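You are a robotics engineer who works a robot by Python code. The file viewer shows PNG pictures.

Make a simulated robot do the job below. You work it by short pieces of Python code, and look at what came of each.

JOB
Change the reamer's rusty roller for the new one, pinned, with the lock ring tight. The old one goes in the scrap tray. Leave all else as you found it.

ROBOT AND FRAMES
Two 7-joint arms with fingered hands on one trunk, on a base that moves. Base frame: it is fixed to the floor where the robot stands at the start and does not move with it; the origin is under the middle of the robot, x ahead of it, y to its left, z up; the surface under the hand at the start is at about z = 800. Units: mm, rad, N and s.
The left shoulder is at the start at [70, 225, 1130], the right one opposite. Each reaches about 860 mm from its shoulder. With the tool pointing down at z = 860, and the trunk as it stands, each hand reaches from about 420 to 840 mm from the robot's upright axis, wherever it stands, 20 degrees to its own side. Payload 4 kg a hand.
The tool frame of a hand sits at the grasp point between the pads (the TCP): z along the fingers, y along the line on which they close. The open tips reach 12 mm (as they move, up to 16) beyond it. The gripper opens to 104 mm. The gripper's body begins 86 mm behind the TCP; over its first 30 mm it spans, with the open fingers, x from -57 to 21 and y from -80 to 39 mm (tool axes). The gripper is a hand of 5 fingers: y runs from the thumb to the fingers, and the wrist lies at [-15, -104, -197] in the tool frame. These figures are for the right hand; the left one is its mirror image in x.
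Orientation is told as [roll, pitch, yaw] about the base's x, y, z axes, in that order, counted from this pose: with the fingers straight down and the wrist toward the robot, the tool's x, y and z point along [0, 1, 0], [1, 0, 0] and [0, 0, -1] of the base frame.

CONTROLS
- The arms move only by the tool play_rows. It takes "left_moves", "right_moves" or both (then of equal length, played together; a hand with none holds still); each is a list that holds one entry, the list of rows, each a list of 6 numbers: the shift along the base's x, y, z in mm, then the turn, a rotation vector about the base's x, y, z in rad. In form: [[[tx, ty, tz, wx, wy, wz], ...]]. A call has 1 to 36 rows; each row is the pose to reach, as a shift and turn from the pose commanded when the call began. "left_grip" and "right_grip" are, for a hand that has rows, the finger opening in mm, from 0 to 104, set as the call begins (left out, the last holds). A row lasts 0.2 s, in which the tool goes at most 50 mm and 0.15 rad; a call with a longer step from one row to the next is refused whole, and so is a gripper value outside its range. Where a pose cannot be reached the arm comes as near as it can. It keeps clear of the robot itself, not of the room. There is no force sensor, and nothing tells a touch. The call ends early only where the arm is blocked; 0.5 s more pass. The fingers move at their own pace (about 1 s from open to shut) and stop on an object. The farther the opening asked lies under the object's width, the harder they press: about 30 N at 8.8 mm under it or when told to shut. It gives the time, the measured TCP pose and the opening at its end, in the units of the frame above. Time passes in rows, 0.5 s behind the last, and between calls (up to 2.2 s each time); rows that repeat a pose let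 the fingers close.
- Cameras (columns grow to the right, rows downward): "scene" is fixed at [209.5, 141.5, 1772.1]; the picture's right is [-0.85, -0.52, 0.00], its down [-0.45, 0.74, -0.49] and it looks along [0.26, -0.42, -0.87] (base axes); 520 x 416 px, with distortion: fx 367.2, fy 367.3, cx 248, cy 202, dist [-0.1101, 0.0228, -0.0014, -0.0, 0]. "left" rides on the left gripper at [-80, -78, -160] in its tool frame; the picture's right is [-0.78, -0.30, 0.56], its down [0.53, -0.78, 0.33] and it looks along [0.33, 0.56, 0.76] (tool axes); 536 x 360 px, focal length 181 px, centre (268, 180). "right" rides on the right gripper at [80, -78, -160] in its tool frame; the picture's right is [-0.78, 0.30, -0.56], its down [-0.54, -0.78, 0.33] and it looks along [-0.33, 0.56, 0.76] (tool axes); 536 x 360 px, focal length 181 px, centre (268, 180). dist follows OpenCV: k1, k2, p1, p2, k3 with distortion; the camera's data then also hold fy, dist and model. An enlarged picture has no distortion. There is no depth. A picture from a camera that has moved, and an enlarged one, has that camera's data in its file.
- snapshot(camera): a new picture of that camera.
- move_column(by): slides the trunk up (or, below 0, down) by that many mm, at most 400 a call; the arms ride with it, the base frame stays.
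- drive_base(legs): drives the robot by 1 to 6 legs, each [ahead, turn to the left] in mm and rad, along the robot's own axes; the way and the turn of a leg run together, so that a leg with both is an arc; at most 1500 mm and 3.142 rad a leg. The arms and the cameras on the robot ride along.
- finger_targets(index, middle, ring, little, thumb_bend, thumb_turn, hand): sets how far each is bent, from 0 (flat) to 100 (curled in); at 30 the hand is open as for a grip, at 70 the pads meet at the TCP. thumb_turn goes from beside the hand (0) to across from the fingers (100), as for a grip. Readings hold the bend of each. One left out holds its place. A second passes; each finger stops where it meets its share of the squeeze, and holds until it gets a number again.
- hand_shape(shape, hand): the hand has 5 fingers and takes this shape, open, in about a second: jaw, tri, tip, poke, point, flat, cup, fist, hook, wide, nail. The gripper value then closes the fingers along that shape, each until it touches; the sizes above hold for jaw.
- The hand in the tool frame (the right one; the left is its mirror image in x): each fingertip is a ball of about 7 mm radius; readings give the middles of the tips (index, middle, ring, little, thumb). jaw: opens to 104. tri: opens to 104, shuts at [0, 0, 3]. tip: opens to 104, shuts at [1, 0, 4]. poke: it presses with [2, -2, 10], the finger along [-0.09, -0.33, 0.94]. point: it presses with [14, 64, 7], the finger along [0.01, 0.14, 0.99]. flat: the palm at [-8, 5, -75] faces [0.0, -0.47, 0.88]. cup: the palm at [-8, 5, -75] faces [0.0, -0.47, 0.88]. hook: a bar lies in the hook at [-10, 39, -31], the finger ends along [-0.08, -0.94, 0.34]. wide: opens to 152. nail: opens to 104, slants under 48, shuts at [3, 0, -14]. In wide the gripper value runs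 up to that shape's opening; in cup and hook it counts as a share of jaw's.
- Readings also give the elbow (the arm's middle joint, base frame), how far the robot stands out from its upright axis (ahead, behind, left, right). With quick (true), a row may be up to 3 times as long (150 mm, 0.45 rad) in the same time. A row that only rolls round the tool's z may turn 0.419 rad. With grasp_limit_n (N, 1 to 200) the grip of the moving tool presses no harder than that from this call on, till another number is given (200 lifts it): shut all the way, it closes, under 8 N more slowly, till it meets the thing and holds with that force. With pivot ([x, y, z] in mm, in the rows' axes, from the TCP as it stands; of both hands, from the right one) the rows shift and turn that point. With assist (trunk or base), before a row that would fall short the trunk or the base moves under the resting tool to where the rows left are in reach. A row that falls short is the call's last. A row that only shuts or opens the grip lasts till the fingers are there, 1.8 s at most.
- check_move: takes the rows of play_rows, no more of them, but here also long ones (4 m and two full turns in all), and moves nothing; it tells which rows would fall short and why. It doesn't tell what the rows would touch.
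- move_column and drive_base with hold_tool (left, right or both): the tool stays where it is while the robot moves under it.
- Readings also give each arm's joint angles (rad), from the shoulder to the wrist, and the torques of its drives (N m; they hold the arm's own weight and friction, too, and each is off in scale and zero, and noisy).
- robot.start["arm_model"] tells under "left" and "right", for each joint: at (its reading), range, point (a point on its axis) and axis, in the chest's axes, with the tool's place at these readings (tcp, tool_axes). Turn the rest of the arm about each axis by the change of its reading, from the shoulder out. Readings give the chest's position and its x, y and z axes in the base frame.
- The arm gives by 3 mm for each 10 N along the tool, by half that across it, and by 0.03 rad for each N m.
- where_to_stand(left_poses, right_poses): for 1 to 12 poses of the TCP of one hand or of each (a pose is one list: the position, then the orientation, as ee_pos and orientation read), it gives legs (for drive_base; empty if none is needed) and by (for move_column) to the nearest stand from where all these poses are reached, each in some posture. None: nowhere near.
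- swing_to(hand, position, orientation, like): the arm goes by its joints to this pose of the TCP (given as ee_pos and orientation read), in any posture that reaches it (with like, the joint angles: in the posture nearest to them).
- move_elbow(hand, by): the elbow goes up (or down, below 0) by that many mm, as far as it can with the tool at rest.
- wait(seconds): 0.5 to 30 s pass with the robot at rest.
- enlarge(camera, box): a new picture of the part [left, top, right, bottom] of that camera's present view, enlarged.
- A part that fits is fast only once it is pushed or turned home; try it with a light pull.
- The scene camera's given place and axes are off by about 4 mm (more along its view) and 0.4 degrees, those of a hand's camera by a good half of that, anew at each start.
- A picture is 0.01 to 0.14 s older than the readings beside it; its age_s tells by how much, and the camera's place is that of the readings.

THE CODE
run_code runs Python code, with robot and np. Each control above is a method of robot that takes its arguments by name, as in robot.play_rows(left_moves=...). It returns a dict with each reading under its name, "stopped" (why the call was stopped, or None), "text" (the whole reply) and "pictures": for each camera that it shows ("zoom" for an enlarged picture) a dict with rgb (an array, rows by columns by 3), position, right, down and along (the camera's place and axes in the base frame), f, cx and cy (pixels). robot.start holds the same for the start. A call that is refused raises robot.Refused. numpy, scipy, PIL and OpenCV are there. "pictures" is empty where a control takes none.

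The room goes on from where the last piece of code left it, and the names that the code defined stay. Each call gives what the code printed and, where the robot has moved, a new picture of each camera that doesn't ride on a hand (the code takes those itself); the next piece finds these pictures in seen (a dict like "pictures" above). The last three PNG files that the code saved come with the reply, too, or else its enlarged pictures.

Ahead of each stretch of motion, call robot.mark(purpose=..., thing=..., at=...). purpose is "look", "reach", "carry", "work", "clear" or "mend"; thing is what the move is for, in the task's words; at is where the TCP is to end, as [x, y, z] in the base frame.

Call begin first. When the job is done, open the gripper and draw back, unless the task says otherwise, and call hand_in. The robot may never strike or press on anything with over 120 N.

Request:
begin()

```text
The code runs in /workdir/runs/start0.
time_s: 0.0
left_ee_pos: [626.5, 7.7, 1151.3]
left_orientation: [0.0, -0.001, 0.0]
left_finger_gap: 103.8
left_shape: jaw
left_bend: [30.0, 30.0, 30.0, 30.0, 30.0, 97.0]
left_fingertips: [[-6.2, 58.8, 3.6], [11.2, 58.8, 4.1], [28.5, 60.2, -0.6], [43.5, 56.4, -19.4], [-0.1, -59.0, 1.4]]
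left_joint angles: [1.461, -0.108, -0.524, 1.258, 0.337, -2.011, 0.593]
left_joint torques: [17.45, -0.57, 1.89, 4.21, -0.32, 0.75, 0.44]
left_elbow: [399.4, 179.8, 1110.3]
right_ee_pos: [431.3, -466.8, 1140.1]
right_orientation: [0.0, -0.001, 0.001]
right_finger_gap: 103.5
right_shape: jaw
right_bend: [30.0, 30.0, 30.0, 30.0, 30.0, 97.0]
right_fingertips: [[6.4, 57.9, 3.2], [-10.6, 59.0, 4.4], [-28.2, 59.6, 0.0], [-42.4, 57.1, -18.9], [-0.2, -59.3, 1.8]]
right_joint angles: [0.457, 1.756, 0.08, 1.843, 1.717, -1.415, 0.286]
right_joint torques: [5.46, 11.41, 6.52, -1.95, -0.33, 0.66, -0.09]
right_elbow: [61.1, -549.9, 1193.4]
trunk travel left (down, up): [-625.0, 315.0]
robot x, y, heading: [-2.5, -2.4, 0.0]
stands out: [703.0, 270.0, 308.0, 616.0]
chest position: [0.3, -0.3, 1129.6]
chest axes: [[1.0, 0.0, -0.0002], [0.0, 1.0, 0.0002], [0.0002, -0.0002, 1.0]]
at 0 s; pictures: scene
```

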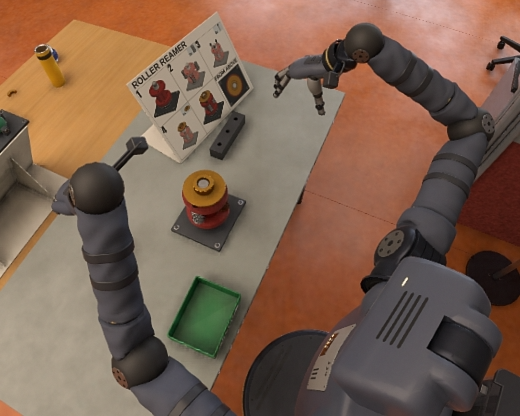

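```python
from PIL import Image
import json
print(robot.start.keys())
def sv(p,name):
    Image.fromarray(np.asarray(p['rgb']).astype('uint8')).save(name)
r=robot.enlarge(camera='scene',box=[120,5,270,170]); print(r['text']); 
sv(r['pictures']['zoom'],'card.png')
print({k:v for k,v in r['pictures']['zoom'].items() if k!='rgb'}, r['pictures']['zoom']['rgb'].shape)
r=robot.enlarge(camera='scene',box=[160,160,260,260]); sv(r['pictures']['zoom'],'reamer.png')
r=robot.enlarge(camera='scene',box=[100,90,270,200]); sv(r['pictures']['zoom'],'tools.png')
```

```text
dict_keys(['stopped', 'text', 'time_s', 'left_ee_pos', 'left_orientation', 'left_finger_gap', 'left_shape', 'left_bend', 'left_fingertips', 'left_joint angles', 'left_joint torques', 'left_elbow', 'right_ee_pos', 'right_orientation', 'right_finger_gap', 'right_shape', 'right_bend', 'right_fingertips', 'right_joint angles', 'right_joint torques', 'right_elbow', 'trunk travel left (down, up)', 'robot x, y, heading', 'stands out', 'chest position', 'chest axes', 'pictures', 'arm_model'])
2.40 times; it has an f, cx and cy of its own
{'position': array([ 209.5,  141.5, 1772.1]), 'right': array([-0.8529, -0.5221,  0.    ]), 'down': array([-0.4539,  0.7415, -0.4941]), 'along': array([ 0.258 , -0.4214, -0.8694]), 'f': 882.7, 'cx': 393.4, 'cy': 494.1, 'age_s': 0.096} (417, 520, 3)
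at 0 s; pictures: card.png, reamer.png, tools.png
```

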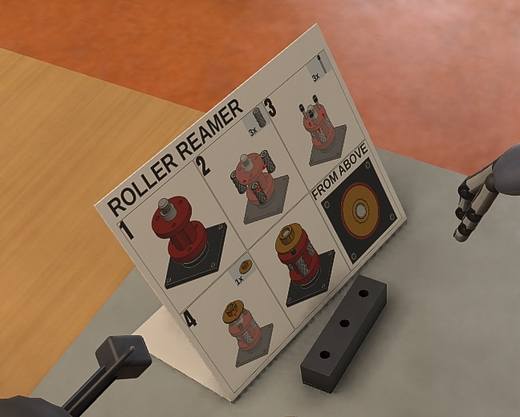

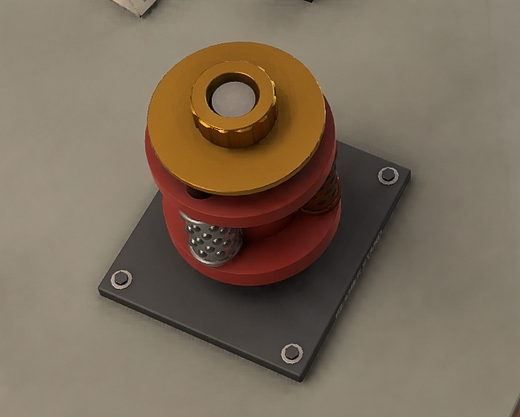

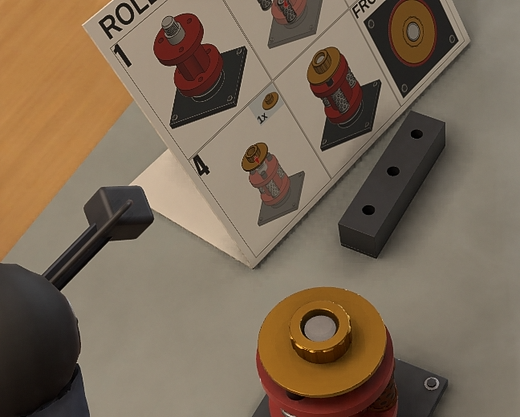

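```python
r=robot.enlarge(camera='scene',box=[145,15,235,105]); sv(r['pictures']['zoom'],'card.png')
r=robot.snapshot(camera='left'); sv(r['pictures']['left'],'l.png'); L0=r['pictures']['left']
r=robot.snapshot(camera='right'); sv(r['pictures']['right'],'r.png'); R0=r['pictures']['right']
print({k:v for k,v in L0.items() if k!='rgb'});print({k:v for k,v in R0.items() if k!='rgb'})
print(robot.start['arm_model'])
```

```text
{'position': array([ 549.3,  -73. , 1312. ]), 'right': array([-0.296 , -0.7757, -0.5574]), 'down': array([-0.777 ,  0.5349, -0.3319]), 'along': array([ 0.5555,  0.335 , -0.7611]), 'f': 180.7, 'cx': 268.0, 'cy': 180.0, 'age_s': 0.037}
{'position': array([ 355.1, -386.4, 1301.3]), 'right': array([ 0.2957, -0.7763,  0.5566]), 'down': array([-0.7774, -0.5342, -0.3321]), 'along': array([ 0.5552, -0.3345, -0.7615]), 'f': 180.7, 'cx': 268.0, 'cy': 180.0, 'age_s': 0.054}
{'left': {'at': [1.46014, -0.10856, -0.52377, 1.25786, 0.33702, -2.00975, 0.59376], 'range': [[-1.15192, 2.96706], [-0.40143, 2.56563], [-2.56563, 2.56563], [0.03491, 2.51327], [-2.86234, 2.86234], [-2.00713, 2.00713], [-3.00197, 3.00197]], 'point': [[69.8, 155.2, 0.0], [69.8, 225.2, 0.0], [167.6, 214.5, -10.8], [396.7, 179.6, -18.8], [449.3, 130.3, 52.2], [521.8, 23.6, 218.9], [554.9, 23.6, 175.0]], 'axis': [[0.0, -1.0, 0.0002], [0.1103, 0.0002, 0.9939], [-0.9881, 0.1083, 0.1096], [-0.1484, -0.8609, -0.4866], [-0.3438, 0.5063, -0.7909], [-0.4467, -0.829, -0.3365], [-0.6016, -0.0001, 0.7988]], 'slides': [False, False, False, False, False, False, False], 'tcp': [626.2, 8.6, 21.7], 'tool_axes': [[-0.0003, 1.0, -0.0001], [1.0, 0.0003, -0.0003], [-0.0003, -0.0001, -1.0]]}, 'right': {'at': [0.45658, 1.7551, 0.08063, 1.84342, 1.71723, -1.41599, 0.28606], 'range': [[-1.15192, 2.96706], [-0.40143, 2.56563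], [-2.56563, 2.56563], [0.03491, 2.51327], [-2.86234, 2.86234], [-2.00713, 2.00713], [-3.00197, 3.00197]], 'point': [[69.8, -154.8, 0.1], [69.8, -224.8, 0.1], [61.8, -322.1, 16.4], [60.3, -548.9, 64.7], [147.7, -540.0, 115.0], [326.8, -481.2, 209.3], [359.9, -481.2, 165.4]], 'axis': [[0.0, -1.0, 0.0002], [-0.8975, -0.0001, -0.441], [-0.0808, -0.983, 0.1646], [-0.5045, 0.1828, 0.8439], [0.8496, 0.2791, 0.4475], [0.2257, -0.9593, 0.1698], [0.6019, 0.0002, -0.7985]], 'slides': [False, False, False, False, False, False, False], 'tcp': [431.3, -466.2, 12.1], 'tool_axes': [[-0.0004, 1.0, 0.0], [1.0, 0.0004, 0.0002], [0.0002, 0.0, -1.0]]}}
at 0 s; pictures: card.png, l.png, r.png
```

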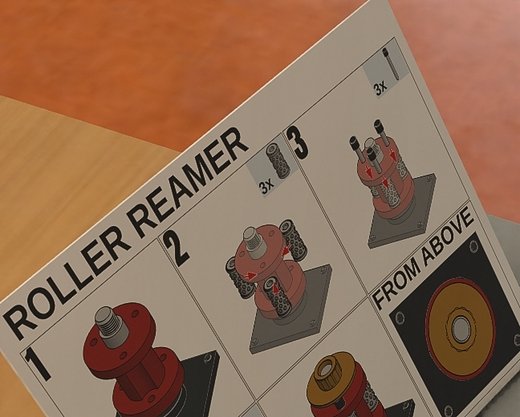

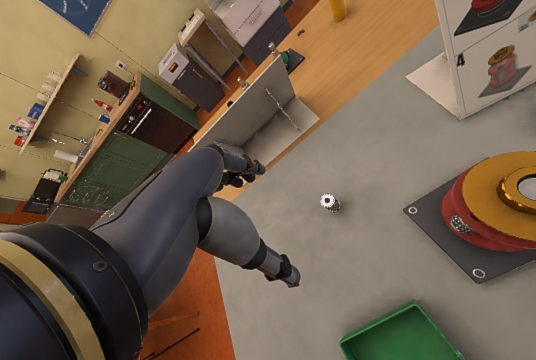

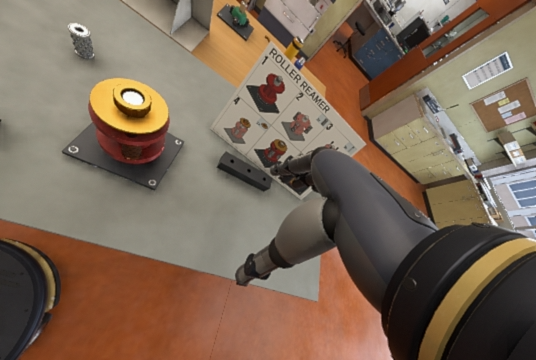

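```python
Z={}
def zoom(cam,box,name):
    r=robot.enlarge(camera=cam,box=box); p=r['pictures']['zoom']; sv(p,name+'.png'); Z[name]=p; print(name,r['text'],p['rgb'].shape); return p
zoom('right',[55,65,195,195],'r_reamer')
zoom('right',[205,35,365,200],'r_card')
zoom('left',[395,135,535,295],'l_reamer')
```

```text
r_reamer 2.77 times; it has an f, cx and cy of its own (360, 536, 3)
r_card 2.18 times; it has an f, cx and cy of its own (360, 536, 3)
l_reamer 2.25 times; it has an f, cx and cy of its own (360, 536, 3)
at 0 s; pictures: r_reamer.png, r_card.png, l_reamer.png
```

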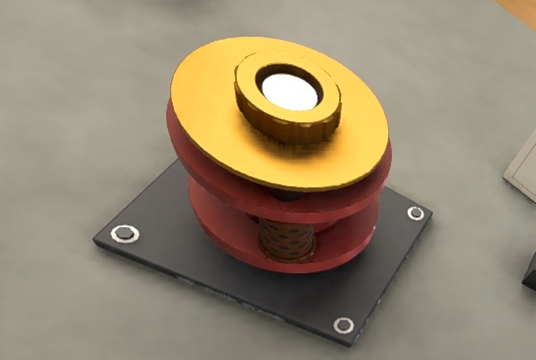

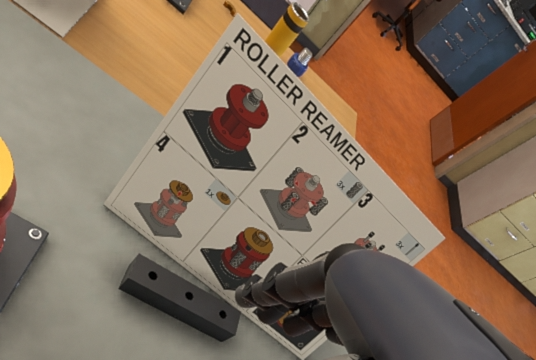

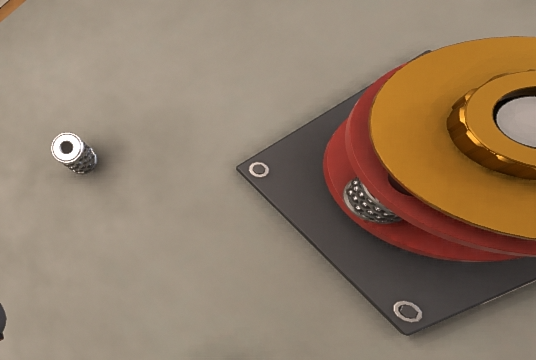

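```python
zoom('right',[50,15,115,70],'r_roller')
zoom('left',[300,178,360,225],'l_roller')
zoom('scene',[170,70,255,155],'s_card2')
```

```text
r_roller 6.55 times; it has an f, cx and cy of its own (360, 536, 3)
l_roller 7.66 times; it has an f, cx and cy of its own (360, 536, 3)
s_card2 4.78 times; it has an f, cx and cy of its own (417, 520, 3)
at 0 s; pictures: r_roller.png, l_roller.png, s_card2.png
```

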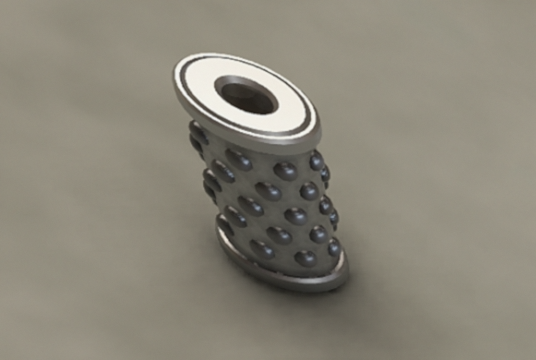

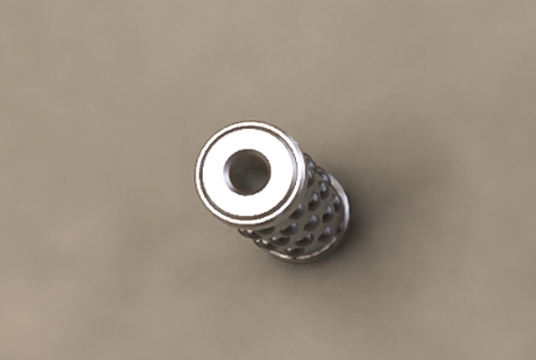

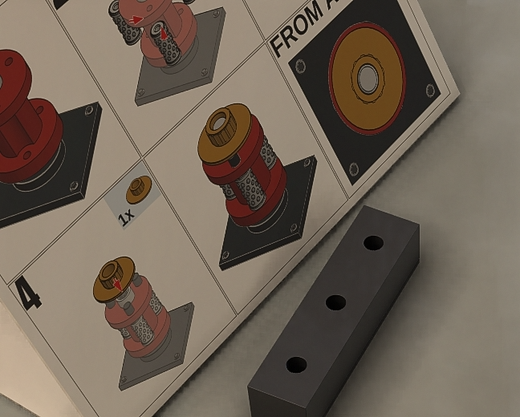

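```python
import cv2
def ray(p,u,v):
    d=np.asarray(p['along'])+np.asarray(p['right'])*(u-p['cx'])/p['f']+np.asarray(p['down'])*(v-p['cy'])/p['f']
    return np.asarray(p['position'],float),d/np.linalg.norm(d)
def tri(*obs):
    A=np.zeros((3,3));b=np.zeros(3);rs=[]
    for p,u,v in obs:
        o,d=ray(p,u,v);M=np.eye(3)-np.outer(d,d);A+=M;b+=M@o;rs.append((o,d))
    X=np.linalg.solve(A,b)
    return X.round(1),[round(float(np.linalg.norm(np.cross(X-o,d))),1) for o,d in rs]
def onz(p,u,v,z):
    o,d=ray(p,u,v);return (o+d*(z-o[2])/d[2]).round(1)
def proj(p,X):
    X=np.asarray(X,float)-p['position'];z=X@p['along']
    return np.stack([p['cx']+p['f']*(X@p['right'])/z,p['cy']+p['f']*(X@p['down'])/z],-1)
zoom('scene',[160,160,260,260],'s_reamer')
S=Z['s_reamer'];Rr=Z['r_reamer'];Lr=Z['l_reamer']
print('stud top',tri((S,234,99),(Rr,290,92)))
print('bolt near-left',tri((S,291,353),(Rr,124,234),(Lr,407,311)))
print('bolt near-right',tri((S,388,175),(Rr,343,325)))
print('bolt far-left',tri((S,121,279),(Lr,258,170)))
print('roller top',tri((Z['r_roller'],247,95),(Z['l_roller'],247,172)))
print('holes',tri((Z['s_card2'],296,365),(Z['r_card'],152,275)),tri((Z['s_card2'],336,302),(Z['r_card'],189,296)),tri((Z['s_card2'],373,243),(Z['r_card'],223,315)))
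def big(name,box,s=3,out=None):
    im=Image.fromarray(np.asarray(Z[name]['rgb']).astype('uint8')).crop(box)
    im=im.resize((im.width*s,im.height*s),Image.LANCZOS); im.save((out or name+'_big')+'.png')
zoom('scene',[175,165,240,235],'s_reamer2')
zoom('right',[85,70,175,170],'r_reamer2')
```

```text
s_reamer 4.14 times; it has an f, cx and cy of its own (417, 520, 3)
stud top (array([ 572.8, -231.5,  974.7]), [0.4, 0.4])
bolt near-left (array([ 492.5, -162.9,  812.8]), [4.9, 1.4, 4.1])
bolt near-right (array([ 515. , -316.7,  801.7]), [1.6, 1.6])
bolt far-left (array([ 624.5, -145.7,  817. ]), [3.9, 3.9])
roller top (array([719.2,  -9.4, 865.3]), [1.4, 1.4])
holes (array([ 685.8, -456.8,  821.1]), [0.3, 0.3]) (array([ 695.8, -521.9,  815.3]), [0.4, 0.4]) (array([ 708.2, -589.2,  806.3]), [1.0, 1.0])
s_reamer2 5.93 times; it has an f, cx and cy of its own (417, 520, 3)
r_reamer2 3.60 times; it has an f, cx and cy of its own (360, 536, 3)
at 0 s; pictures: s_reamer.png, s_reamer2.png, r_reamer2.png
```

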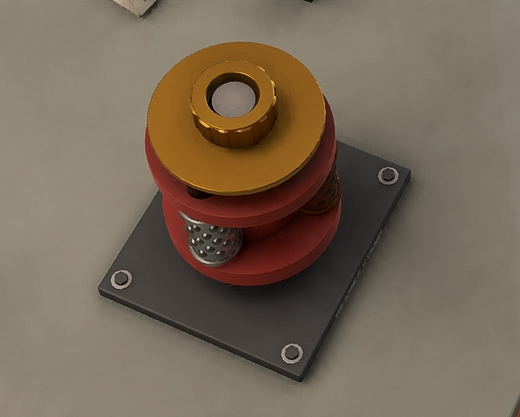

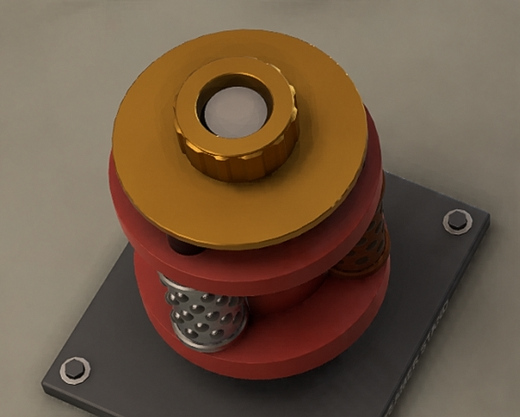

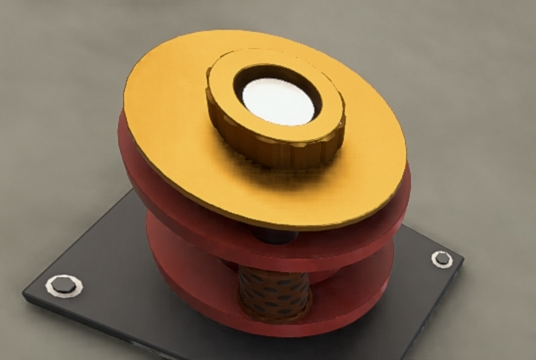

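```python
zoom('right',[95,115,170,172],'r_low')
zoom('left',[430,170,520,255],'l_low')
zoom('scene',[150,260,260,370],'s_tray')
```

```text
r_low 6.32 times; it has an f, cx and cy of its own (360, 536, 3)
l_low 4.24 times; it has an f, cx and cy of its own (360, 536, 3)
s_tray 3.61 times; it has an f, cx and cy of its own (417, 520, 3)
at 0 s; pictures: r_low.png, l_low.png, s_tray.png
```

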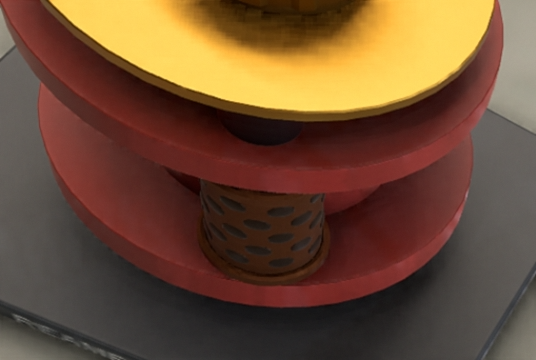

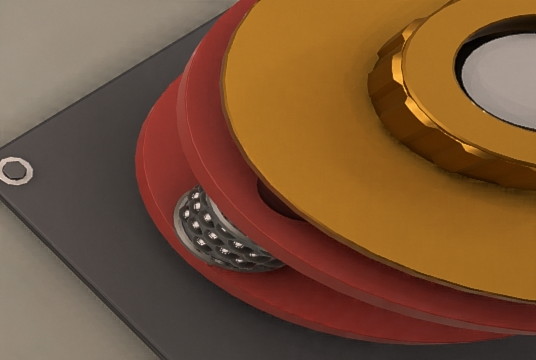

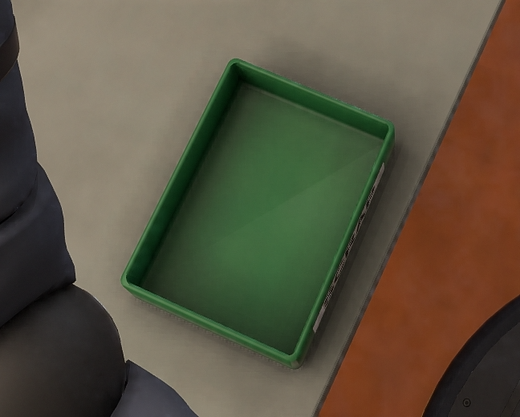

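```python
zoom('scene',[195,20,255,90],'c3')
zoom('scene',[135,60,205,125],'c1')
zoom('right',[235,70,310,150],'c12')
```

```text
c3 5.64 times; it has an f, cx and cy of its own (417, 520, 3)
c1 6.12 times; it has an f, cx and cy of its own (417, 520, 3)
c12 4.50 times; it has an f, cx and cy of its own (360, 536, 3)
at 0 s; pictures: c3.png, c1.png, c12.png
```

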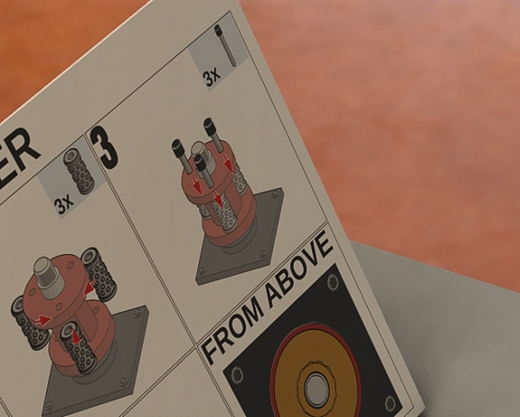

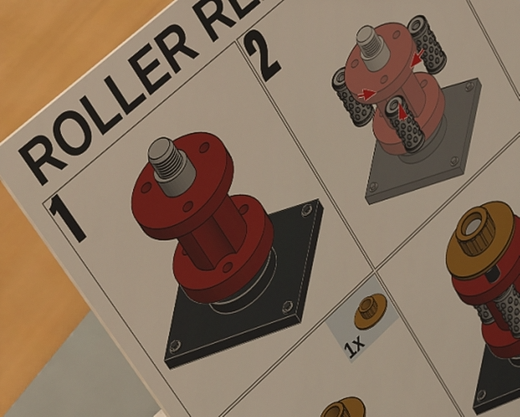

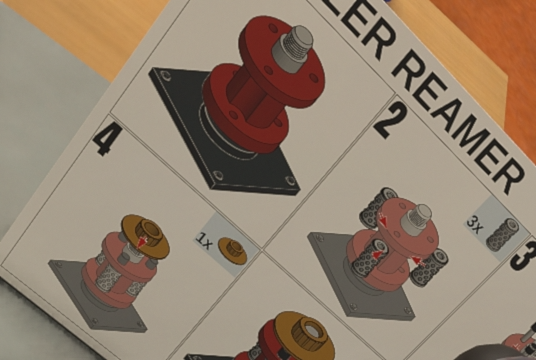

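```python
from scipy.optimize import least_squares
from scipy.spatial.transform import Rotation as Rot
from scipy import ndimage as ndi
def circ(c,r,z,a0=0,a1=360,n=90):
    a=np.radians(np.linspace(a0,a1,n));return np.stack([c[0]+r*np.cos(a),c[1]+r*np.sin(a),np.full(n,z)],1)
def overlay(p,curves,name,s=2,box=None):
    im=np.asarray(p['rgb']).astype('uint8')
    if box is None: box=[0,0,im.shape[1],im.shape[0]]
    im=im[box[1]:box[3],box[0]:box[2]]
    im=cv2.resize(im,None,fx=s,fy=s,interpolation=cv2.INTER_CUBIC).copy()
    cols=[(0,255,0),(0,255,255),(255,0,255),(80,80,255),(255,255,255),(255,255,0)]
    for i,c in enumerate(curves):
        uv=(proj(p,np.atleast_2d(c))-np.array(box[:2])+0.5)*s-0.5
        for q in uv: cv2.circle(im,(int(round(q[0])),int(round(q[1]))),1 if len(uv)>1 else 3,cols[i%6],-1)
    Image.fromarray(im).save(name+'.png')
S2=Z['s_reamer2'];R2=Z['r_reamer2']
print(tri((S2,236,107),(R2,276,94)))
print(tri((S2,240,137),(R2,266,127)))
for p,pts,z in [(S2,[(112,140),(368,130),(240,29),(235,246)],960),(R2,[(124,90),(407,165),(230,30),(310,225)],960),(S2,[(175,108),(297,106),(236,56),(236,158)],982),(R2,[(208,80),(344,108)],982)]:
    P=np.array([onz(p,u,v,z) for u,v in pts]);print(P, np.linalg.norm(P[:,:2]-[572,-232],axis=1))
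big('s_reamer2',(0,0,520,417),2);big('r_reamer2',(0,0,536,360),2)
```

```text
(array([ 572. , -230.8,  979.9]), [0.5, 0.5])
(array([ 569.7, -228.7,  957.3]), [1.6, 1.6])
[[ 617.1 -197.5  960. ]
 [ 524.3 -260.4  960. ]
 [ 603.  -275.2  960. ]
 [ 540.7 -182.1  960. ]] [56.78256775 55.51441254 53.17179704 58.90415945]
[[ 541.4 -184.8  960. ]
 [ 595.4 -285.   960. ]
 [ 602.9 -186.7  960. ]
 [ 532.6 -274.5  960. ]] [56.25122221 57.93582657 54.83520767 57.95351586]
[[ 592.6 -215.5  982. ]
 [ 548.5 -243.7  982. ]
 [ 585.7 -251.3  982. ]
 [ 555.8 -208.6  982. ]] [26.39337038 26.25147615 23.66812202 28.46049894]
[[ 556.7 -211.6  982. ]
 [ 587.1 -254.   982. ]] [25.5        26.68351551]
at 0 s; pictures: s_reamer2_big.png, r_reamer2_big.png
```

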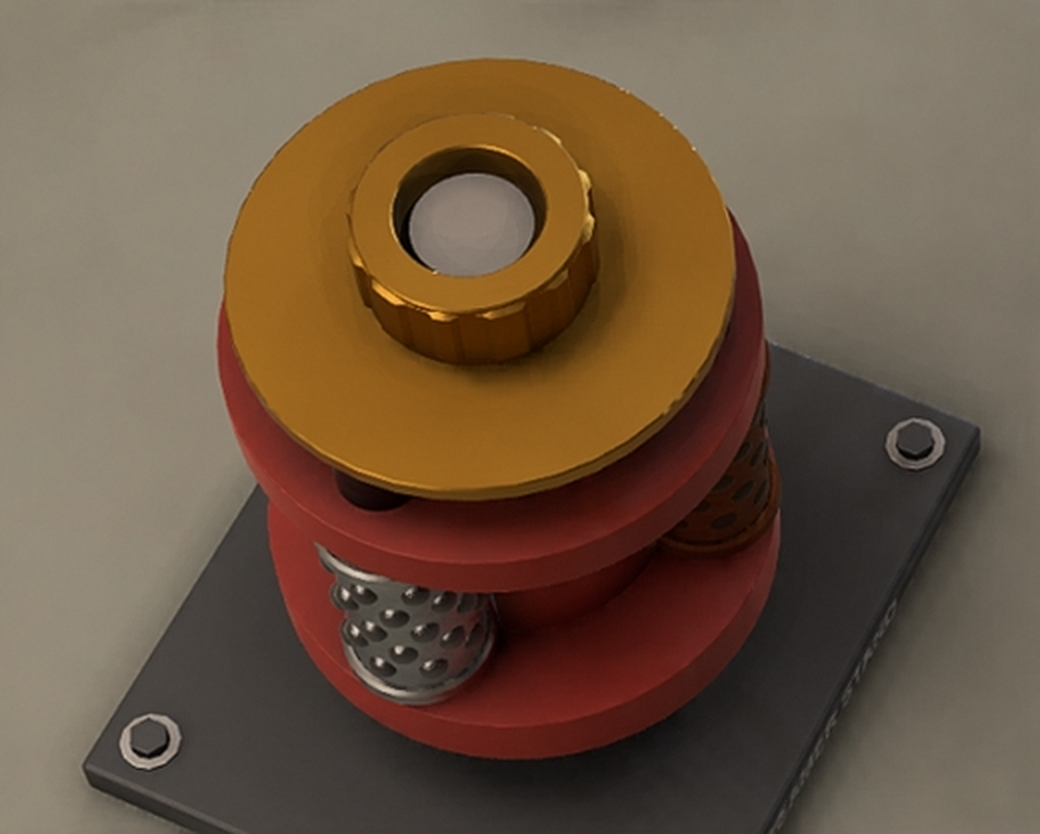

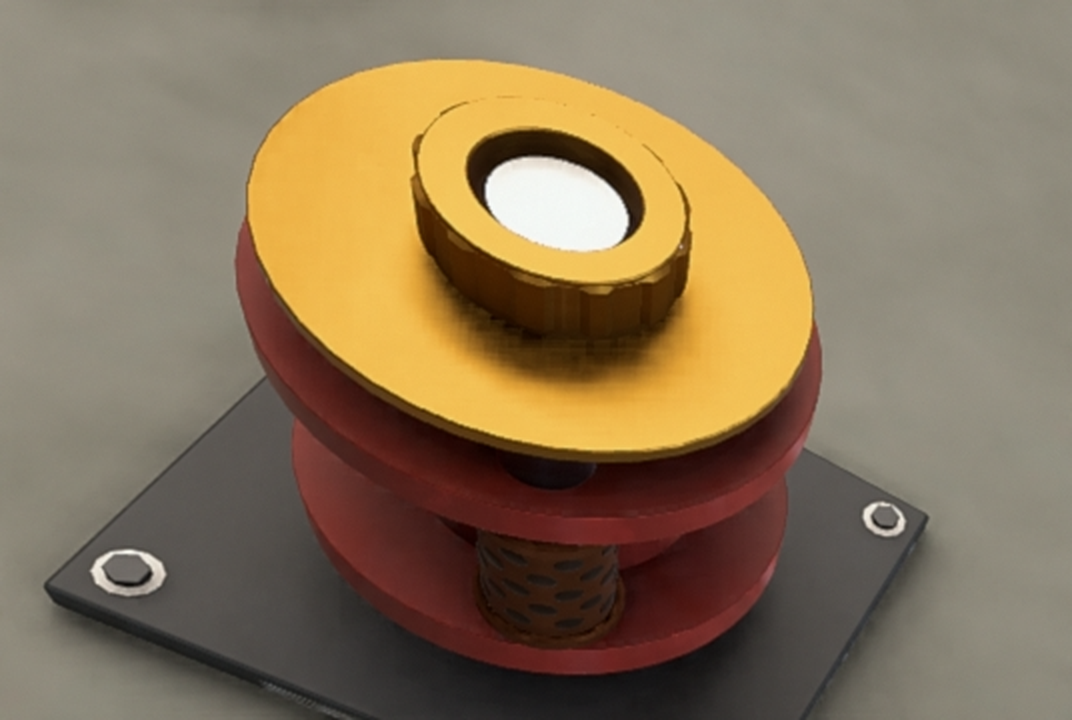

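```python
def h(pts): return [((u+0.5)/2-0.5,(v+0.5)/2-0.5) for u,v in pts]
obs=[ # cam, pic, curve, pts
('s',S2,'disc',h([(224,280),(350,95),(480,58),(600,80),(690,140),(735,260),(560,470),(470,487),(380,474),(280,410)])),
('s',S2,'bore',h([(392,210),(470,145),(548,205),(470,275)])),
('s',S2,'ut',h([(218,340),(330,518),(420,553),(500,561),(600,543),(700,475),(765,310),(745,235)])),
('s',S2,'ub',h([(300,525),(400,577),(500,592),(600,573)])),
('s',S2,'lt',h([(268,520),(380,695),(500,726),(600,715),(700,665)])),
('s',S2,'lb',h([(400,735),(520,758),(620,742)])),
('r',R2,'disc',h([(247,195),(290,100),(440,60),(600,93),(750,185),(814,310),(770,405),(640,448),(500,434),(370,372),(280,280)])),
('r',R2,'bore',h([(467,170),(535,128),(645,208),(575,253)])),
('r',R2,'ut',h([(238,250),(350,417),(480,493),(620,518),(720,497),(822,365)])),
('r',R2,'ub',h([(480,526),(600,545),(720,522)])),
('r',R2,'lt',h([(293,450),(400,593),(500,637),(580,649),(680,632),(788,505)])),
('r',R2,'lb',h([(400,618),(500,661),(580,673),(680,656)])),
('l',Z['l_low'],'disc',[(224,80),(240,25),(240,142),(300,207),(400,263),(500,293)]),
('l',Z['l_low'],'ut',[(187,100),(205,40),(210,172),(300,258),(400,308),(500,331)]),
('l',Z['l_low'],'lt',[(142,150),(170,220),(250,293),(350,332)]),
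]
ptobs=[('s',S,'b0',(291,353)),('r',Rr,'b0',(124,234)),('l',Lr,'b0',(407,311)),('s',S,'b1',(388,175)),('r',Rr,'b1',(343,325)),('s',S,'b2',(121,279)),('l',Lr,'b2',(258,170)),
('r',Z['r_roller'],'roll',(247,95)),('l',Z['l_roller'],'roll',(247,172)),
('s',Z['s_card2'],'h0',(296,365)),('r',Z['r_card'],'h0',(152,275)),('s',Z['s_card2'],'h1',(336,302)),('r',Z['r_card'],'h1',(189,296)),('s',Z['s_card2'],'h2',(373,243)),('r',Z['r_card'],'h2',(223,315))]
def adj(p,e):
    q=dict(p);Rm=Rot.from_rotvec(e[3:]).as_matrix()
    q['position']=np.asarray(p['position'])+e[:3]
    for k in('right','down','along'):q[k]=Rm@np.asarray(p[k])
    return q
names=['cx','cy','rdisc','zdisc','rbore','zbore','rf','zut','zub','zlt','zlb','bx','by','bang','bh','bz','rx','ry','rz','hx','hy','hz','hang','hd']
x0=np.array([571,-230,56,958,15,980,63,935,922,865,852,571,-230,0.13,70,812,719,-9,865,690,-515,825,0.17,60]+[0]*18,float)
def unpack(x):
    m=dict(zip(names,x));e={'s':x[24:30],'r':x[30:36],'l':x[36:42]};return m,e
def curves(m): return {'disc':(m['rdisc'],m['zdisc']),'bore':(m['rbore'],m['zbore']),'ut':(m['rf'],m['zut']),'ub':(m['rf'],m['zub']),'lt':(m['rf'],m['zlt']),'lb':(m['rf'],m['zlb'])}
def points(m):
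    c,s=np.cos(m['bang']),np.sin(m['bang']);P={}
    for k,(a,b) in {'b0':(-1,1),'b1':(-1,-1),'b2':(1,1)}.items():P[k]=np.array([m['cx']+m['bh']*(a*c-b*s),m['cy']+m['bh']*(a*s+b*c),m['bz']])
    P['roll']=np.array([m['rx'],m['ry'],m['rz']])
    for i in range(3):P['h%d'%i]=np.array([m['hx']+(i-1)*m['hd']*np.sin(m['hang']),m['hy']-(i-1)*m['hd']*np.cos(m['hang']),m['hz']])
    return P
def cdist(q,c,r,z,pts):
    uv=proj(q,circ(c,r,z,0,360,721));pts=np.atleast_2d(pts);out=[]
    for t in pts:
        i=np.argmin(((uv[:-1]-t)**2).sum(1));d=uv[i+1]-uv[i];d/=np.linalg.norm(d);w=t-uv[i];out.append(d[0]*w[1]-d[1]*w[0])
    return out
def res(x):
    m,e=unpack(x);C=curves(m);P=points(m);o=[]
    for cam,p,k,pts in obs:o+=cdist(adj(p,e[cam]),(m['cx'],m['cy']),*C[k],pts)
    for cam,p,k,uv in ptobs:o+=list((proj(adj(p,e[cam]),P[k])-uv)/1.0)
    o+=list(e['s'][:3]/3.5)+list(e['s'][3:]/0.005)
    for c in'rl':o+=list(e[c][:3]/1.8)+list(e[c][3:]/0.003)
    o+=[m['bx']-571,m['by']+230]
    return np.array(o)
f=least_squares(res,x0,loss='soft_l1',x_scale=np.r_[np.ones(13),.01,np.ones(8),.01,1,[1,1,1,.002,.002,.002]*3]);M,E=unpack(f.x)
print({k:round(v,2) for k,v in M.items()});print({k:v.round(4) for k,v in E.items()});print(f.fun.round(1))
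cs=[circ((M['cx'],M['cy']),*v) for v in curves(M).values()]
overlay(adj(S2,E['s']),cs,'o1');overlay(adj(R2,E['r']),cs,'o2');overlay(adj(Z['l_low'],E['l']),cs,'o3')
```

```text
{'cx': np.float64(565.71), 'cy': np.float64(-237.5), 'rdisc': np.float64(55.33), 'zdisc': np.float64(965.95), 'rbore': np.float64(16.74), 'zbore': np.float64(988.33), 'rf': np.float64(60.64), 'zut': np.float64(942.72), 'zub': np.float64(928.1), 'zlt': np.float64(862.06), 'zlb': np.float64(844.54), 'bx': np.float64(571.0), 'by': np.float64(-230.0), 'bang': np.float64(0.1), 'bh': np.float64(71.53), 'bz': np.float64(813.62), 'rx': np.float64(718.99), 'ry': np.float64(-10.91), 'rz': np.float64(862.72), 'hx': np.float64(676.62), 'hy': np.float64(-516.82), 'hz': np.float64(842.76), 'hang': np.float64(0.11), 'hd': np.float64(60.25)}
{'s': array([ 1.0545e+00,  1.7455e+00, -2.0874e+00, -9.0000e-03,  1.0000e-04,
       -1.1600e-02]), 'r': array([-1.3761e+00, -3.3500e-02,  7.5980e-01, -5.3000e-03,  1.2000e-03,
        1.2000e-03]), 'l': array([ 0.9299, -0.3884, -0.2276, -0.0055,  0.001 ,  0.0027])}
[  1.3  -0.    0.   -1.3   0.1  -0.1  -1.    0.1   0.1  -1.1   0.3   0.
  -0.7  -0.6   0.1  -2.5  -1.6   0.4   3.    2.3   0.5  -0.6  -1.3  -2.3
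  -0.3   1.1   0.7   0.2  -0.4   0.9   2.9   0.6  -1.    0.3   2.    4.3
  -0.6  -3.8  -2.7   0.3   1.9   0.    0.   -1.5  -2.1   0.7   0.1  -0.7
   0.9   0.2  -7.9  -2.5   1.1   0.7  -0.5  -0.2   0.7   0.9   0.5  -2.4
  -0.8   0.4   0.2   0.2  -1.4  -0.8   0.7   1.3   0.6   0.9   1.2  -0.7
  -1.   -0.3  -1.5  -1.   -2.1  -0.    4.7   5.3   1.1  -3.9  -0.5   0.8
  10.1  -1.3   6.    7.1  10.5   1.5   3.7  11.5 -10.2   2.2  -1.5  -7.5
   2.6  -8.2   0.1  -0.   -0.    0.1   0.1   0.2   0.7   0.3  -0.3   0.5
   0.2  -0.3   0.5  -0.4  -0.3  -0.6   0.3   0.5  -0.6  -1.8   0.   -2.3
  -0.8  -0.    0.4  -1.8   0.4   0.4   0.5  -0.2  -0.1  -1.8   0.3   0.9
   0.    0. ]
at 0 s; pictures: o1.png, o2.png, o3.png
```

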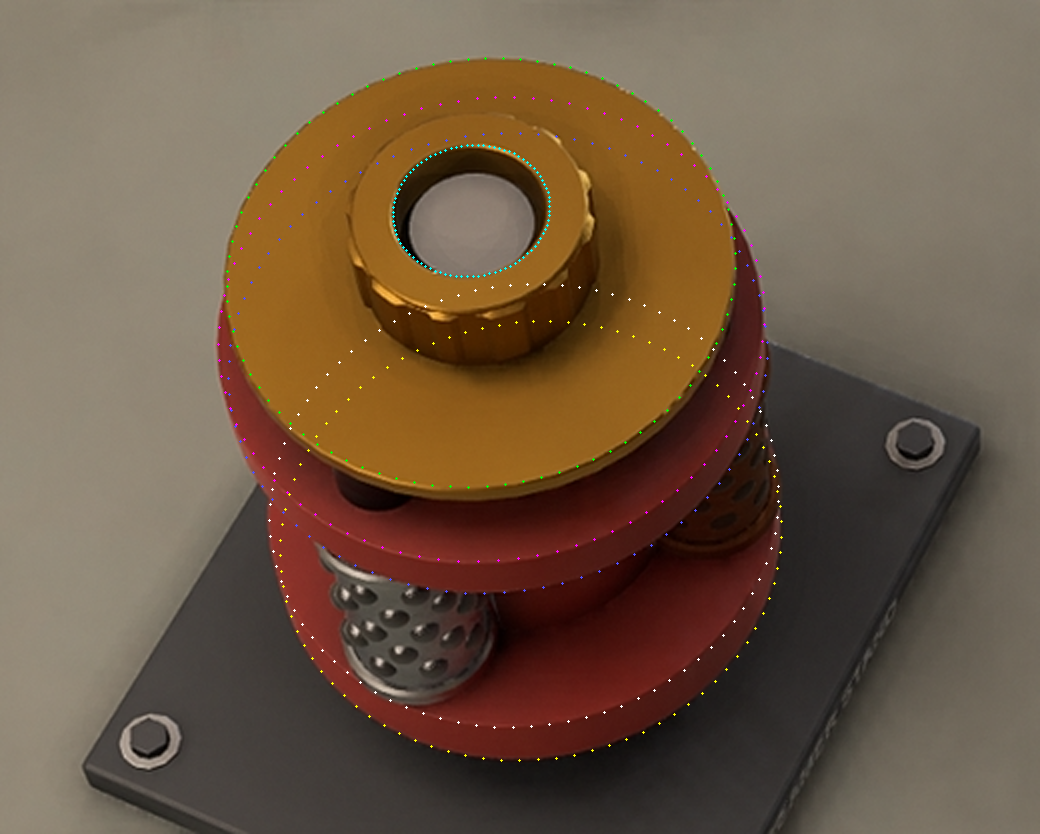

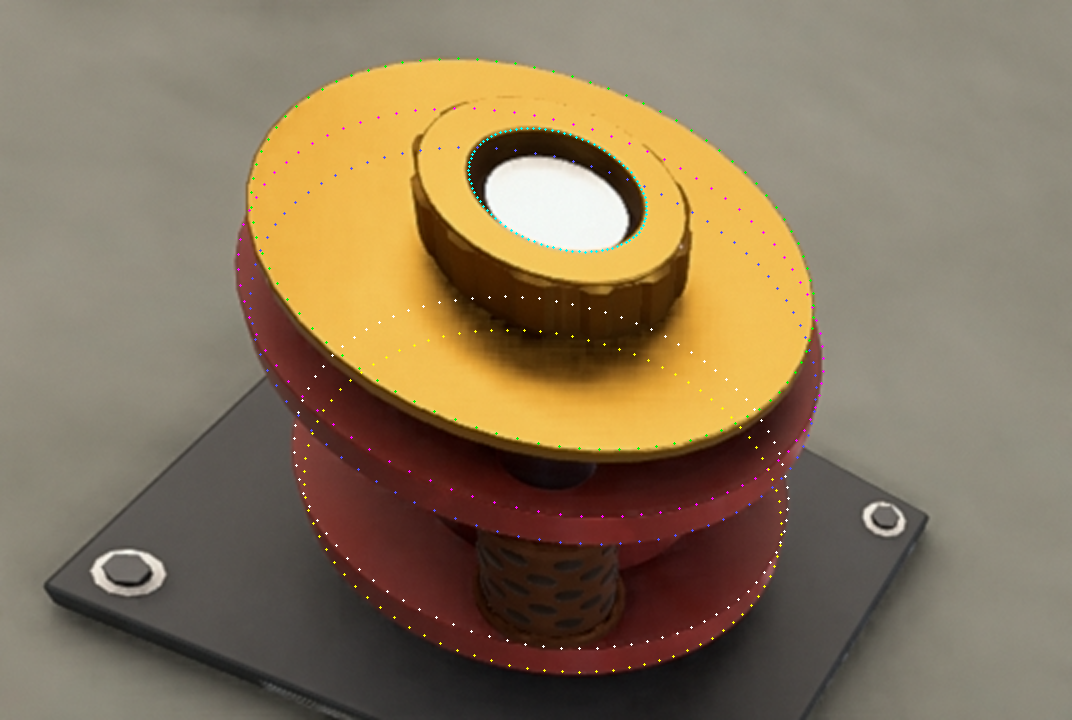

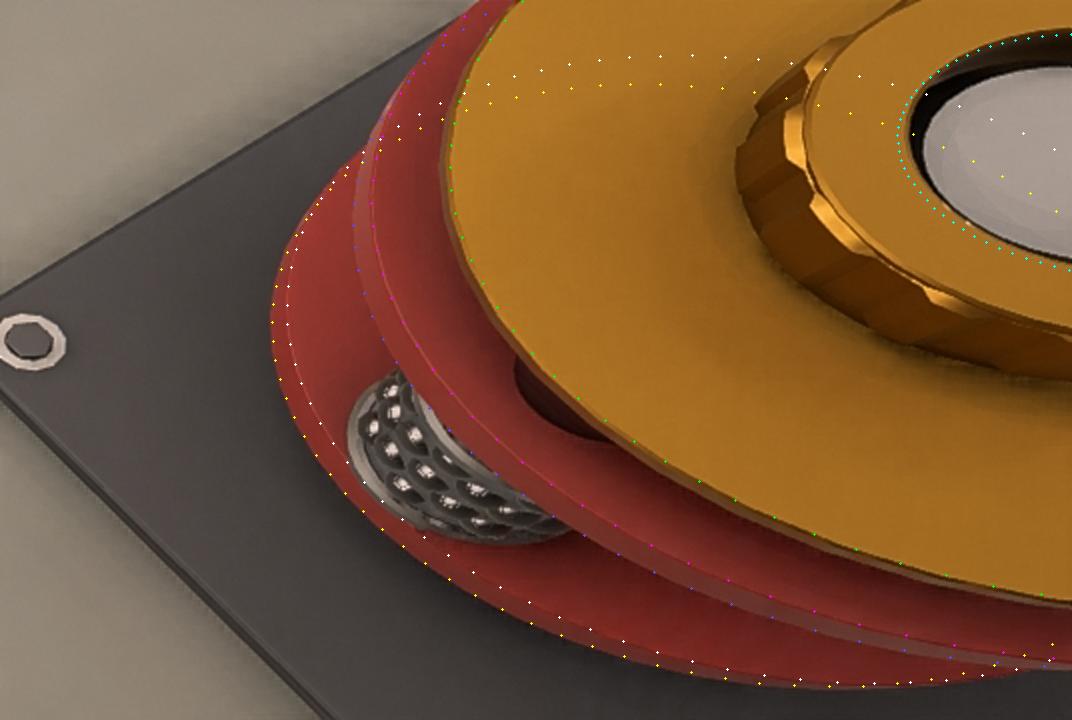

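```python
names=['cx','cy','rdisc','zdisc','rbore','zbore','rf','zut','zub','zlt','zlb','bx','by','bang','bh','bz','rx','ry','rz','hx','hy','hz','hang','hd']
def unpack(x):
    m=dict(zip(names,x));e={'s':x[24:30],'r':x[30:36],'l':x[36:42]};m['bw']=x[42];return m,e
def points(m):
    c,s=np.cos(m['bang']),np.sin(m['bang']);P={}
    for k,(a,b) in {'b0':(-1,1),'b1':(-1,-1),'b2':(1,1)}.items():
        a*=m['bh'];b*=m['bw'];P[k]=np.array([m['bx']+(a*c-b*s),m['by']+(a*s+b*c),m['bz']])
    P['roll']=np.array([m['rx'],m['ry'],m['rz']])
    for i in range(3):P['h%d'%i]=np.array([m['hx']+(i-1)*m['hd']*np.sin(m['hang']),m['hy']-(i-1)*m['hd']*np.cos(m['hang']),m['hz']])
    return P
def res(x):
    m,e=unpack(x);C=curves(m);P=points(m);o=[]
    for cam,p,k,pts in obs:o+=cdist(adj(p,e[cam]),(m['cx'],m['cy']),*C[k],pts)
    for cam,p,k,uv in ptobs:o+=list((proj(adj(p,e[cam]),P[k])-uv)/1.0)
    o+=list(e['s'][:3]/3.5)+list(e['s'][3:]/0.005)
    for c in'rl':o+=list(e[c][:3]/1.8)+list(e[c][3:]/0.003)
    o+=[(m['bx']-m['cx'])/.5,(m['by']-m['cy'])/.5]
    return np.array(o)
f=least_squares(res,np.r_[f.x,72],loss='soft_l1',x_scale=np.r_[np.ones(13),.01,np.ones(8),.01,1,[1,1,1,.002,.002,.002]*3,1]);M,E=unpack(f.x)
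print({k:round(float(v),2) for k,v in M.items()});print({k:v.round(4).tolist() for k,v in E.items()});print(f.fun.round(1))
C=np.array([M['cx'],M['cy']])
def pol(P): d=np.atleast_2d(P)[:,:2]-C; return np.c_[np.linalg.norm(d,axis=1),np.degrees(np.arctan2(d[:,1],d[:,0]))].round(1)
def fitc(p,pts,z,r=None):
    P=np.array([onz(p,u,v,z) for u,v in pts])[:,:2]
    g=least_squares(lambda x:np.linalg.norm(P-x[:2],axis=1)-(r or x[2]),np.r_[P.mean(0)+(C-P.mean(0))*0.1,12]);return g.x.round(1),g.fun.round(1),pol(g.x[:2])
Rl=adj(Z['r_low'],E['r']);Sa=adj(S2,E['s'])
print('rusty base',fitc(Rl,[(198,235),(210,263),(240,280),(270,285),(305,280),(325,262),(331,240)],M['zlt']+1))
print('rusty base s',fitc(Sa,h([(660,542),(700,556),(740,551),(770,530),(781,495)]),M['zlt']+1))
print('good base s',fitc(Sa,h([(344,650),(365,688),(410,704),(460,696),(490,665),(497,635)]),M['zlt']+1))
print('pin head',fitc(Rl,[(222,120),(238,137),(265,145),(290,141),(302,127)],M['zut']))
print('pin head2',fitc(Sa,h([(336,480),(345,500),(375,511),(400,505)]),M['zut']))
big('r_low',(0,0,536,360),2)
```

```text
{'cx': 566.2, 'cy': -236.04, 'rdisc': 55.32, 'zdisc': 967.12, 'rbore': 16.74, 'zbore': 989.52, 'rf': 60.63, 'zut': 943.84, 'zub': 929.35, 'zlt': 863.29, 'zlb': 845.8, 'bx': 566.22, 'by': -235.8, 'bang': 0.11, 'bh': 66.76, 'bz': 817.63, 'rx': 718.58, 'ry': -10.38, 'rz': 866.27, 'hx': 678.71, 'hy': -515.4, 'hz': 842.37, 'hang': 0.11, 'hd': 60.27, 'bw': 77.11}
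{'s': [0.7429, 0.5723, -0.2899, -0.0077, 0.0011, -0.0073], 'r': [-1.5523, 0.5198, 1.0543, -0.0029, -0.0014, 0.0017], 'l': [1.174, -0.6956, -0.9402, -0.0021, -0.0007, 0.0018]}
[ 1.4 -0.2 -0.1 -1.4  0.  -0.1 -1.   0.   0.1 -1.1  0.4 -0.  -0.8 -0.6
  0.2 -2.5 -1.6  0.3  3.   2.3  0.5 -0.7 -1.2 -2.1 -0.1  1.3  0.8  0.5
 -0.1  1.2  3.2  1.  -0.6  0.7  1.8  4.4 -0.2 -3.4 -2.4  0.4  2.   0.1
  0.  -1.6 -2.4  0.5  0.1 -0.4  1.   0.1 -8.2 -2.7  1.   0.7 -0.3 -0.4
  0.6  0.8  0.4 -2.9 -1.4 -0.  -0.2  0.3 -2.  -1.3  0.2  0.8  0.8  0.7
  1.5 -0.5 -1.  -0.7 -1.3 -1.1 -1.8  0.1  4.5  4.6  2.  -3.  -0.2  0.5
  0.3  1.   0.7 -1.8  0.3  0.2  0.7  0.5  0.8 -0.5 -0.4  0.3  1.4 -0.5
  0.1 -0.1 -0.   0.1  0.   0.2  0.8  0.4 -0.3  0.5  0.2 -0.4  0.6 -0.3
 -0.2 -0.9  0.2  0.2 -0.1 -1.5  0.2 -1.5 -0.9  0.3  0.6 -1.  -0.5  0.6
  0.7 -0.4 -0.5 -0.7 -0.2  0.6  0.1  0.5]
rusty base (array([ 529. , -258.9,   18.1]), array([-0.1,  0.3, -0.2, -0.3,  0.4,  0. , -0.1]), array([[  43.7, -148.4]]))
rusty base s (array([ 528.5, -259.3,   17.1]), array([ 0.2, -0.3, -0. ,  0.3, -0.2]), array([[  44.3, -148.3]]))
good base s (array([ 565.5, -192.1,   17.9]), array([ 0.1,  0. , -0.5,  0.4,  0.1, -0.2]), array([[43.9, 90.9]]))
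pin head (array([ 528.1, -259.4,    9.5]), array([ 0. , -0. , -0.1,  0.1, -0.1]), array([[  44.7, -148.5]]))
pin head2 (array([ 565.3, -190.9,    9.3]), array([-0. ,  0.1, -0.1,  0. ]), array([[45.1, 91.1]]))
at 0 s; pictures: r_low_big.png
```

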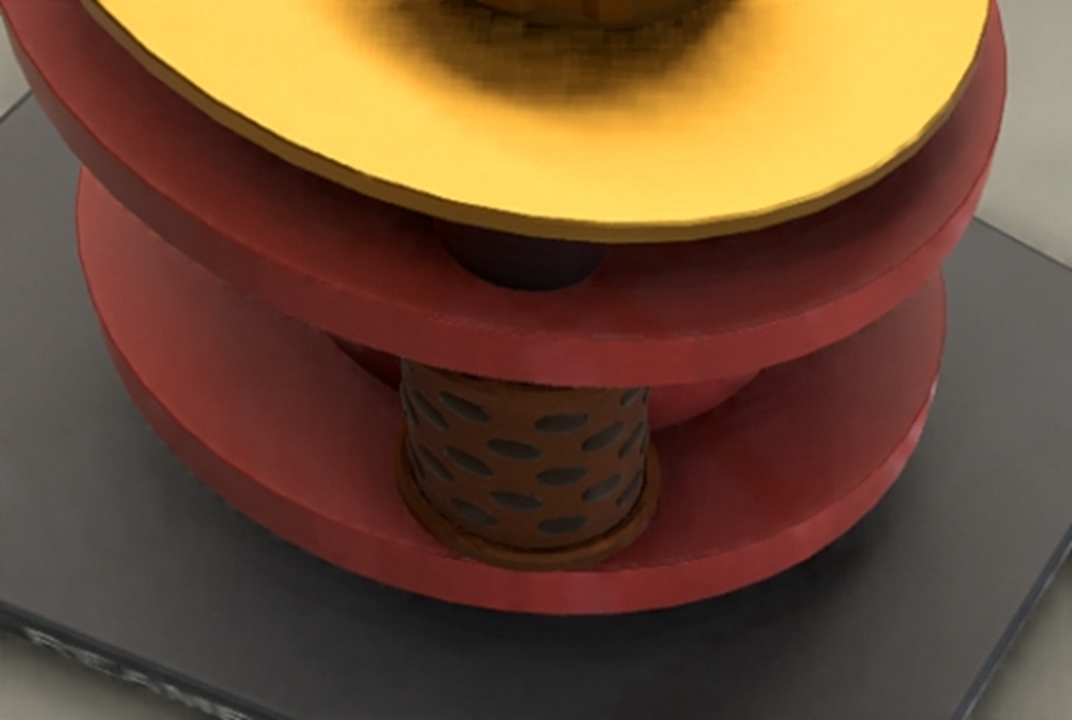

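```python
R0m=np.array([[0,1,0],[1,0,0],[0,0,-1.]]).T
def o2R(o): return Rot.from_euler('xyz',o).as_matrix()@R0m
def R2o(Rm): return Rot.from_matrix(Rm@R0m.T).as_euler('xyz')
AM=robot.start['arm_model']
def fk(hand,q,chest=np.array([0.3,-0.3,1129.6]),full=False):
    a=AM[hand];Rm=np.eye(3);t=np.zeros(3);pts=[]
    for i in range(7):
        p=np.array(a['point'][i]);ax=np.array(a['axis'][i]);ax/=np.linalg.norm(ax)
        pts.append(Rm@p+t+chest)
        Ri=Rot.from_rotvec(ax*(q[i]-a['at'][i])).as_matrix();t=t+Rm@(p-Ri@p);Rm=Rm@Ri
    P=Rm@np.array(a['tcp'])+t+chest;T=Rm@np.array(a['tool_axes']).T
    return (P,T,np.array(pts)) if full else (P,T)
def ik(hand,P,T,q0,chest=np.array([0.3,-0.3,1129.6]),w=0.5):
    rg=np.array(AM[hand]['range']);q0=np.clip(q0,rg[:,0]+.021,rg[:,1]-.021)
    def r(q):
        p,t=fk(hand,q,chest);return np.r_[p-P,200*Rot.from_matrix(t@T.T).as_rotvec(),w*(q-q0)]
    s=least_squares(r,q0,bounds=(rg[:,0]+.02,rg[:,1]-.02));return s.x,np.linalg.norm(s.fun[:6])
st=robot.start
CMD={h_:[np.array(st[h_+'_ee_pos']),o2R([0,0,0])] for h_ in('left','right')}
def row(hand,P,T): 
    p0,T0=CMD[hand];return list(map(float,np.r_[np.asarray(P)-p0,Rot.from_matrix(T@T0.T).as_rotvec()]))
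for sgn in(1,-1):
    rows=[row('right',[566,-236,986],o2R([0,0,sgn*a])) for a in np.arange(0,3.1,0.2)]
    r=robot.check_move(right_moves=[rows]);print(r['text'])
print('table edge',onz(adj(Z['s_tray'],E['s']),505,0,802),onz(adj(Z['s_tray'],E['s']),315,416,802))
print('tray rim',[onz(adj(Z['s_tray'],E['s']),u,v,840) for u,v in[(232,59),(395,124),(298,366),(121,283)]])
print('tray floor',[onz(adj(Z['s_tray'],E['s']),u,v,805) for u,v in[(243,81),(383,138),(137,283)]])
print('card',tri((adj(Z['s_card2'],E['s']),460,97),(adj(Z['r_card'],E['r']),303,358)), onz(adj(Z['r_card'],E['r']),106,208,802),onz(adj(Z['s_card2'],E['s']),460,97,802))
```

```text
right hand would fall short: row 12, 13, 14, 15, 16 (row 12: joint 1, 2 at its end (1 is at the shoulder); short by 2.0 mm and 0.052 rad; another posture of the arm reaches the last pose; with assist the robot looks for a place from which the rows are in reach)
right fingertips at the last pose, as now bent (base frame): [[508.0, -233.0, 985.0], [509.0, -216.0, 984.0], [512.0, -200.0, 988.0], [516.0, -185.0, 1007.0], [625.0, -244.0, 986.0]]
right hand would fall short: row 8, 9, 10, 11, 12, 13, 14, 15, 16 (row 8: joint 1, 2 at its end (1 is at the shoulder); short by 2.0 mm and 0.157 rad; another posture of the arm reaches the last pose; with assist the robot looks for a place from which the rows are in reach)
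right fingertips at the last pose, as now bent (base frame): [[510.0, -250.0, 985.0], [506.0, -233.0, 984.0], [504.0, -216.0, 988.0], [504.0, -201.0, 1007.0], [625.0, -227.0, 986.0]]
table edge [ 341.7 -212.2  802. ] [307.  107.8 802. ]
tray rim [array([484. , -56.3, 840. ]), array([357.9, -76.9, 840. ]), array([328.8,  90.2, 840. ]), array([458.3, 108.6, 840. ])]
tray floor [array([477.5, -54. , 805. ]), array([365.5, -71.8, 805. ]), array([458.1, 101.6, 805. ])]
card (array([ 722.7, -758.1,  816.3]), [2.3, 2.3]) [ 753.7 -352.2  802. ] [ 728.5 -768.7  802. ]
at 0 s; pictures: scene
```

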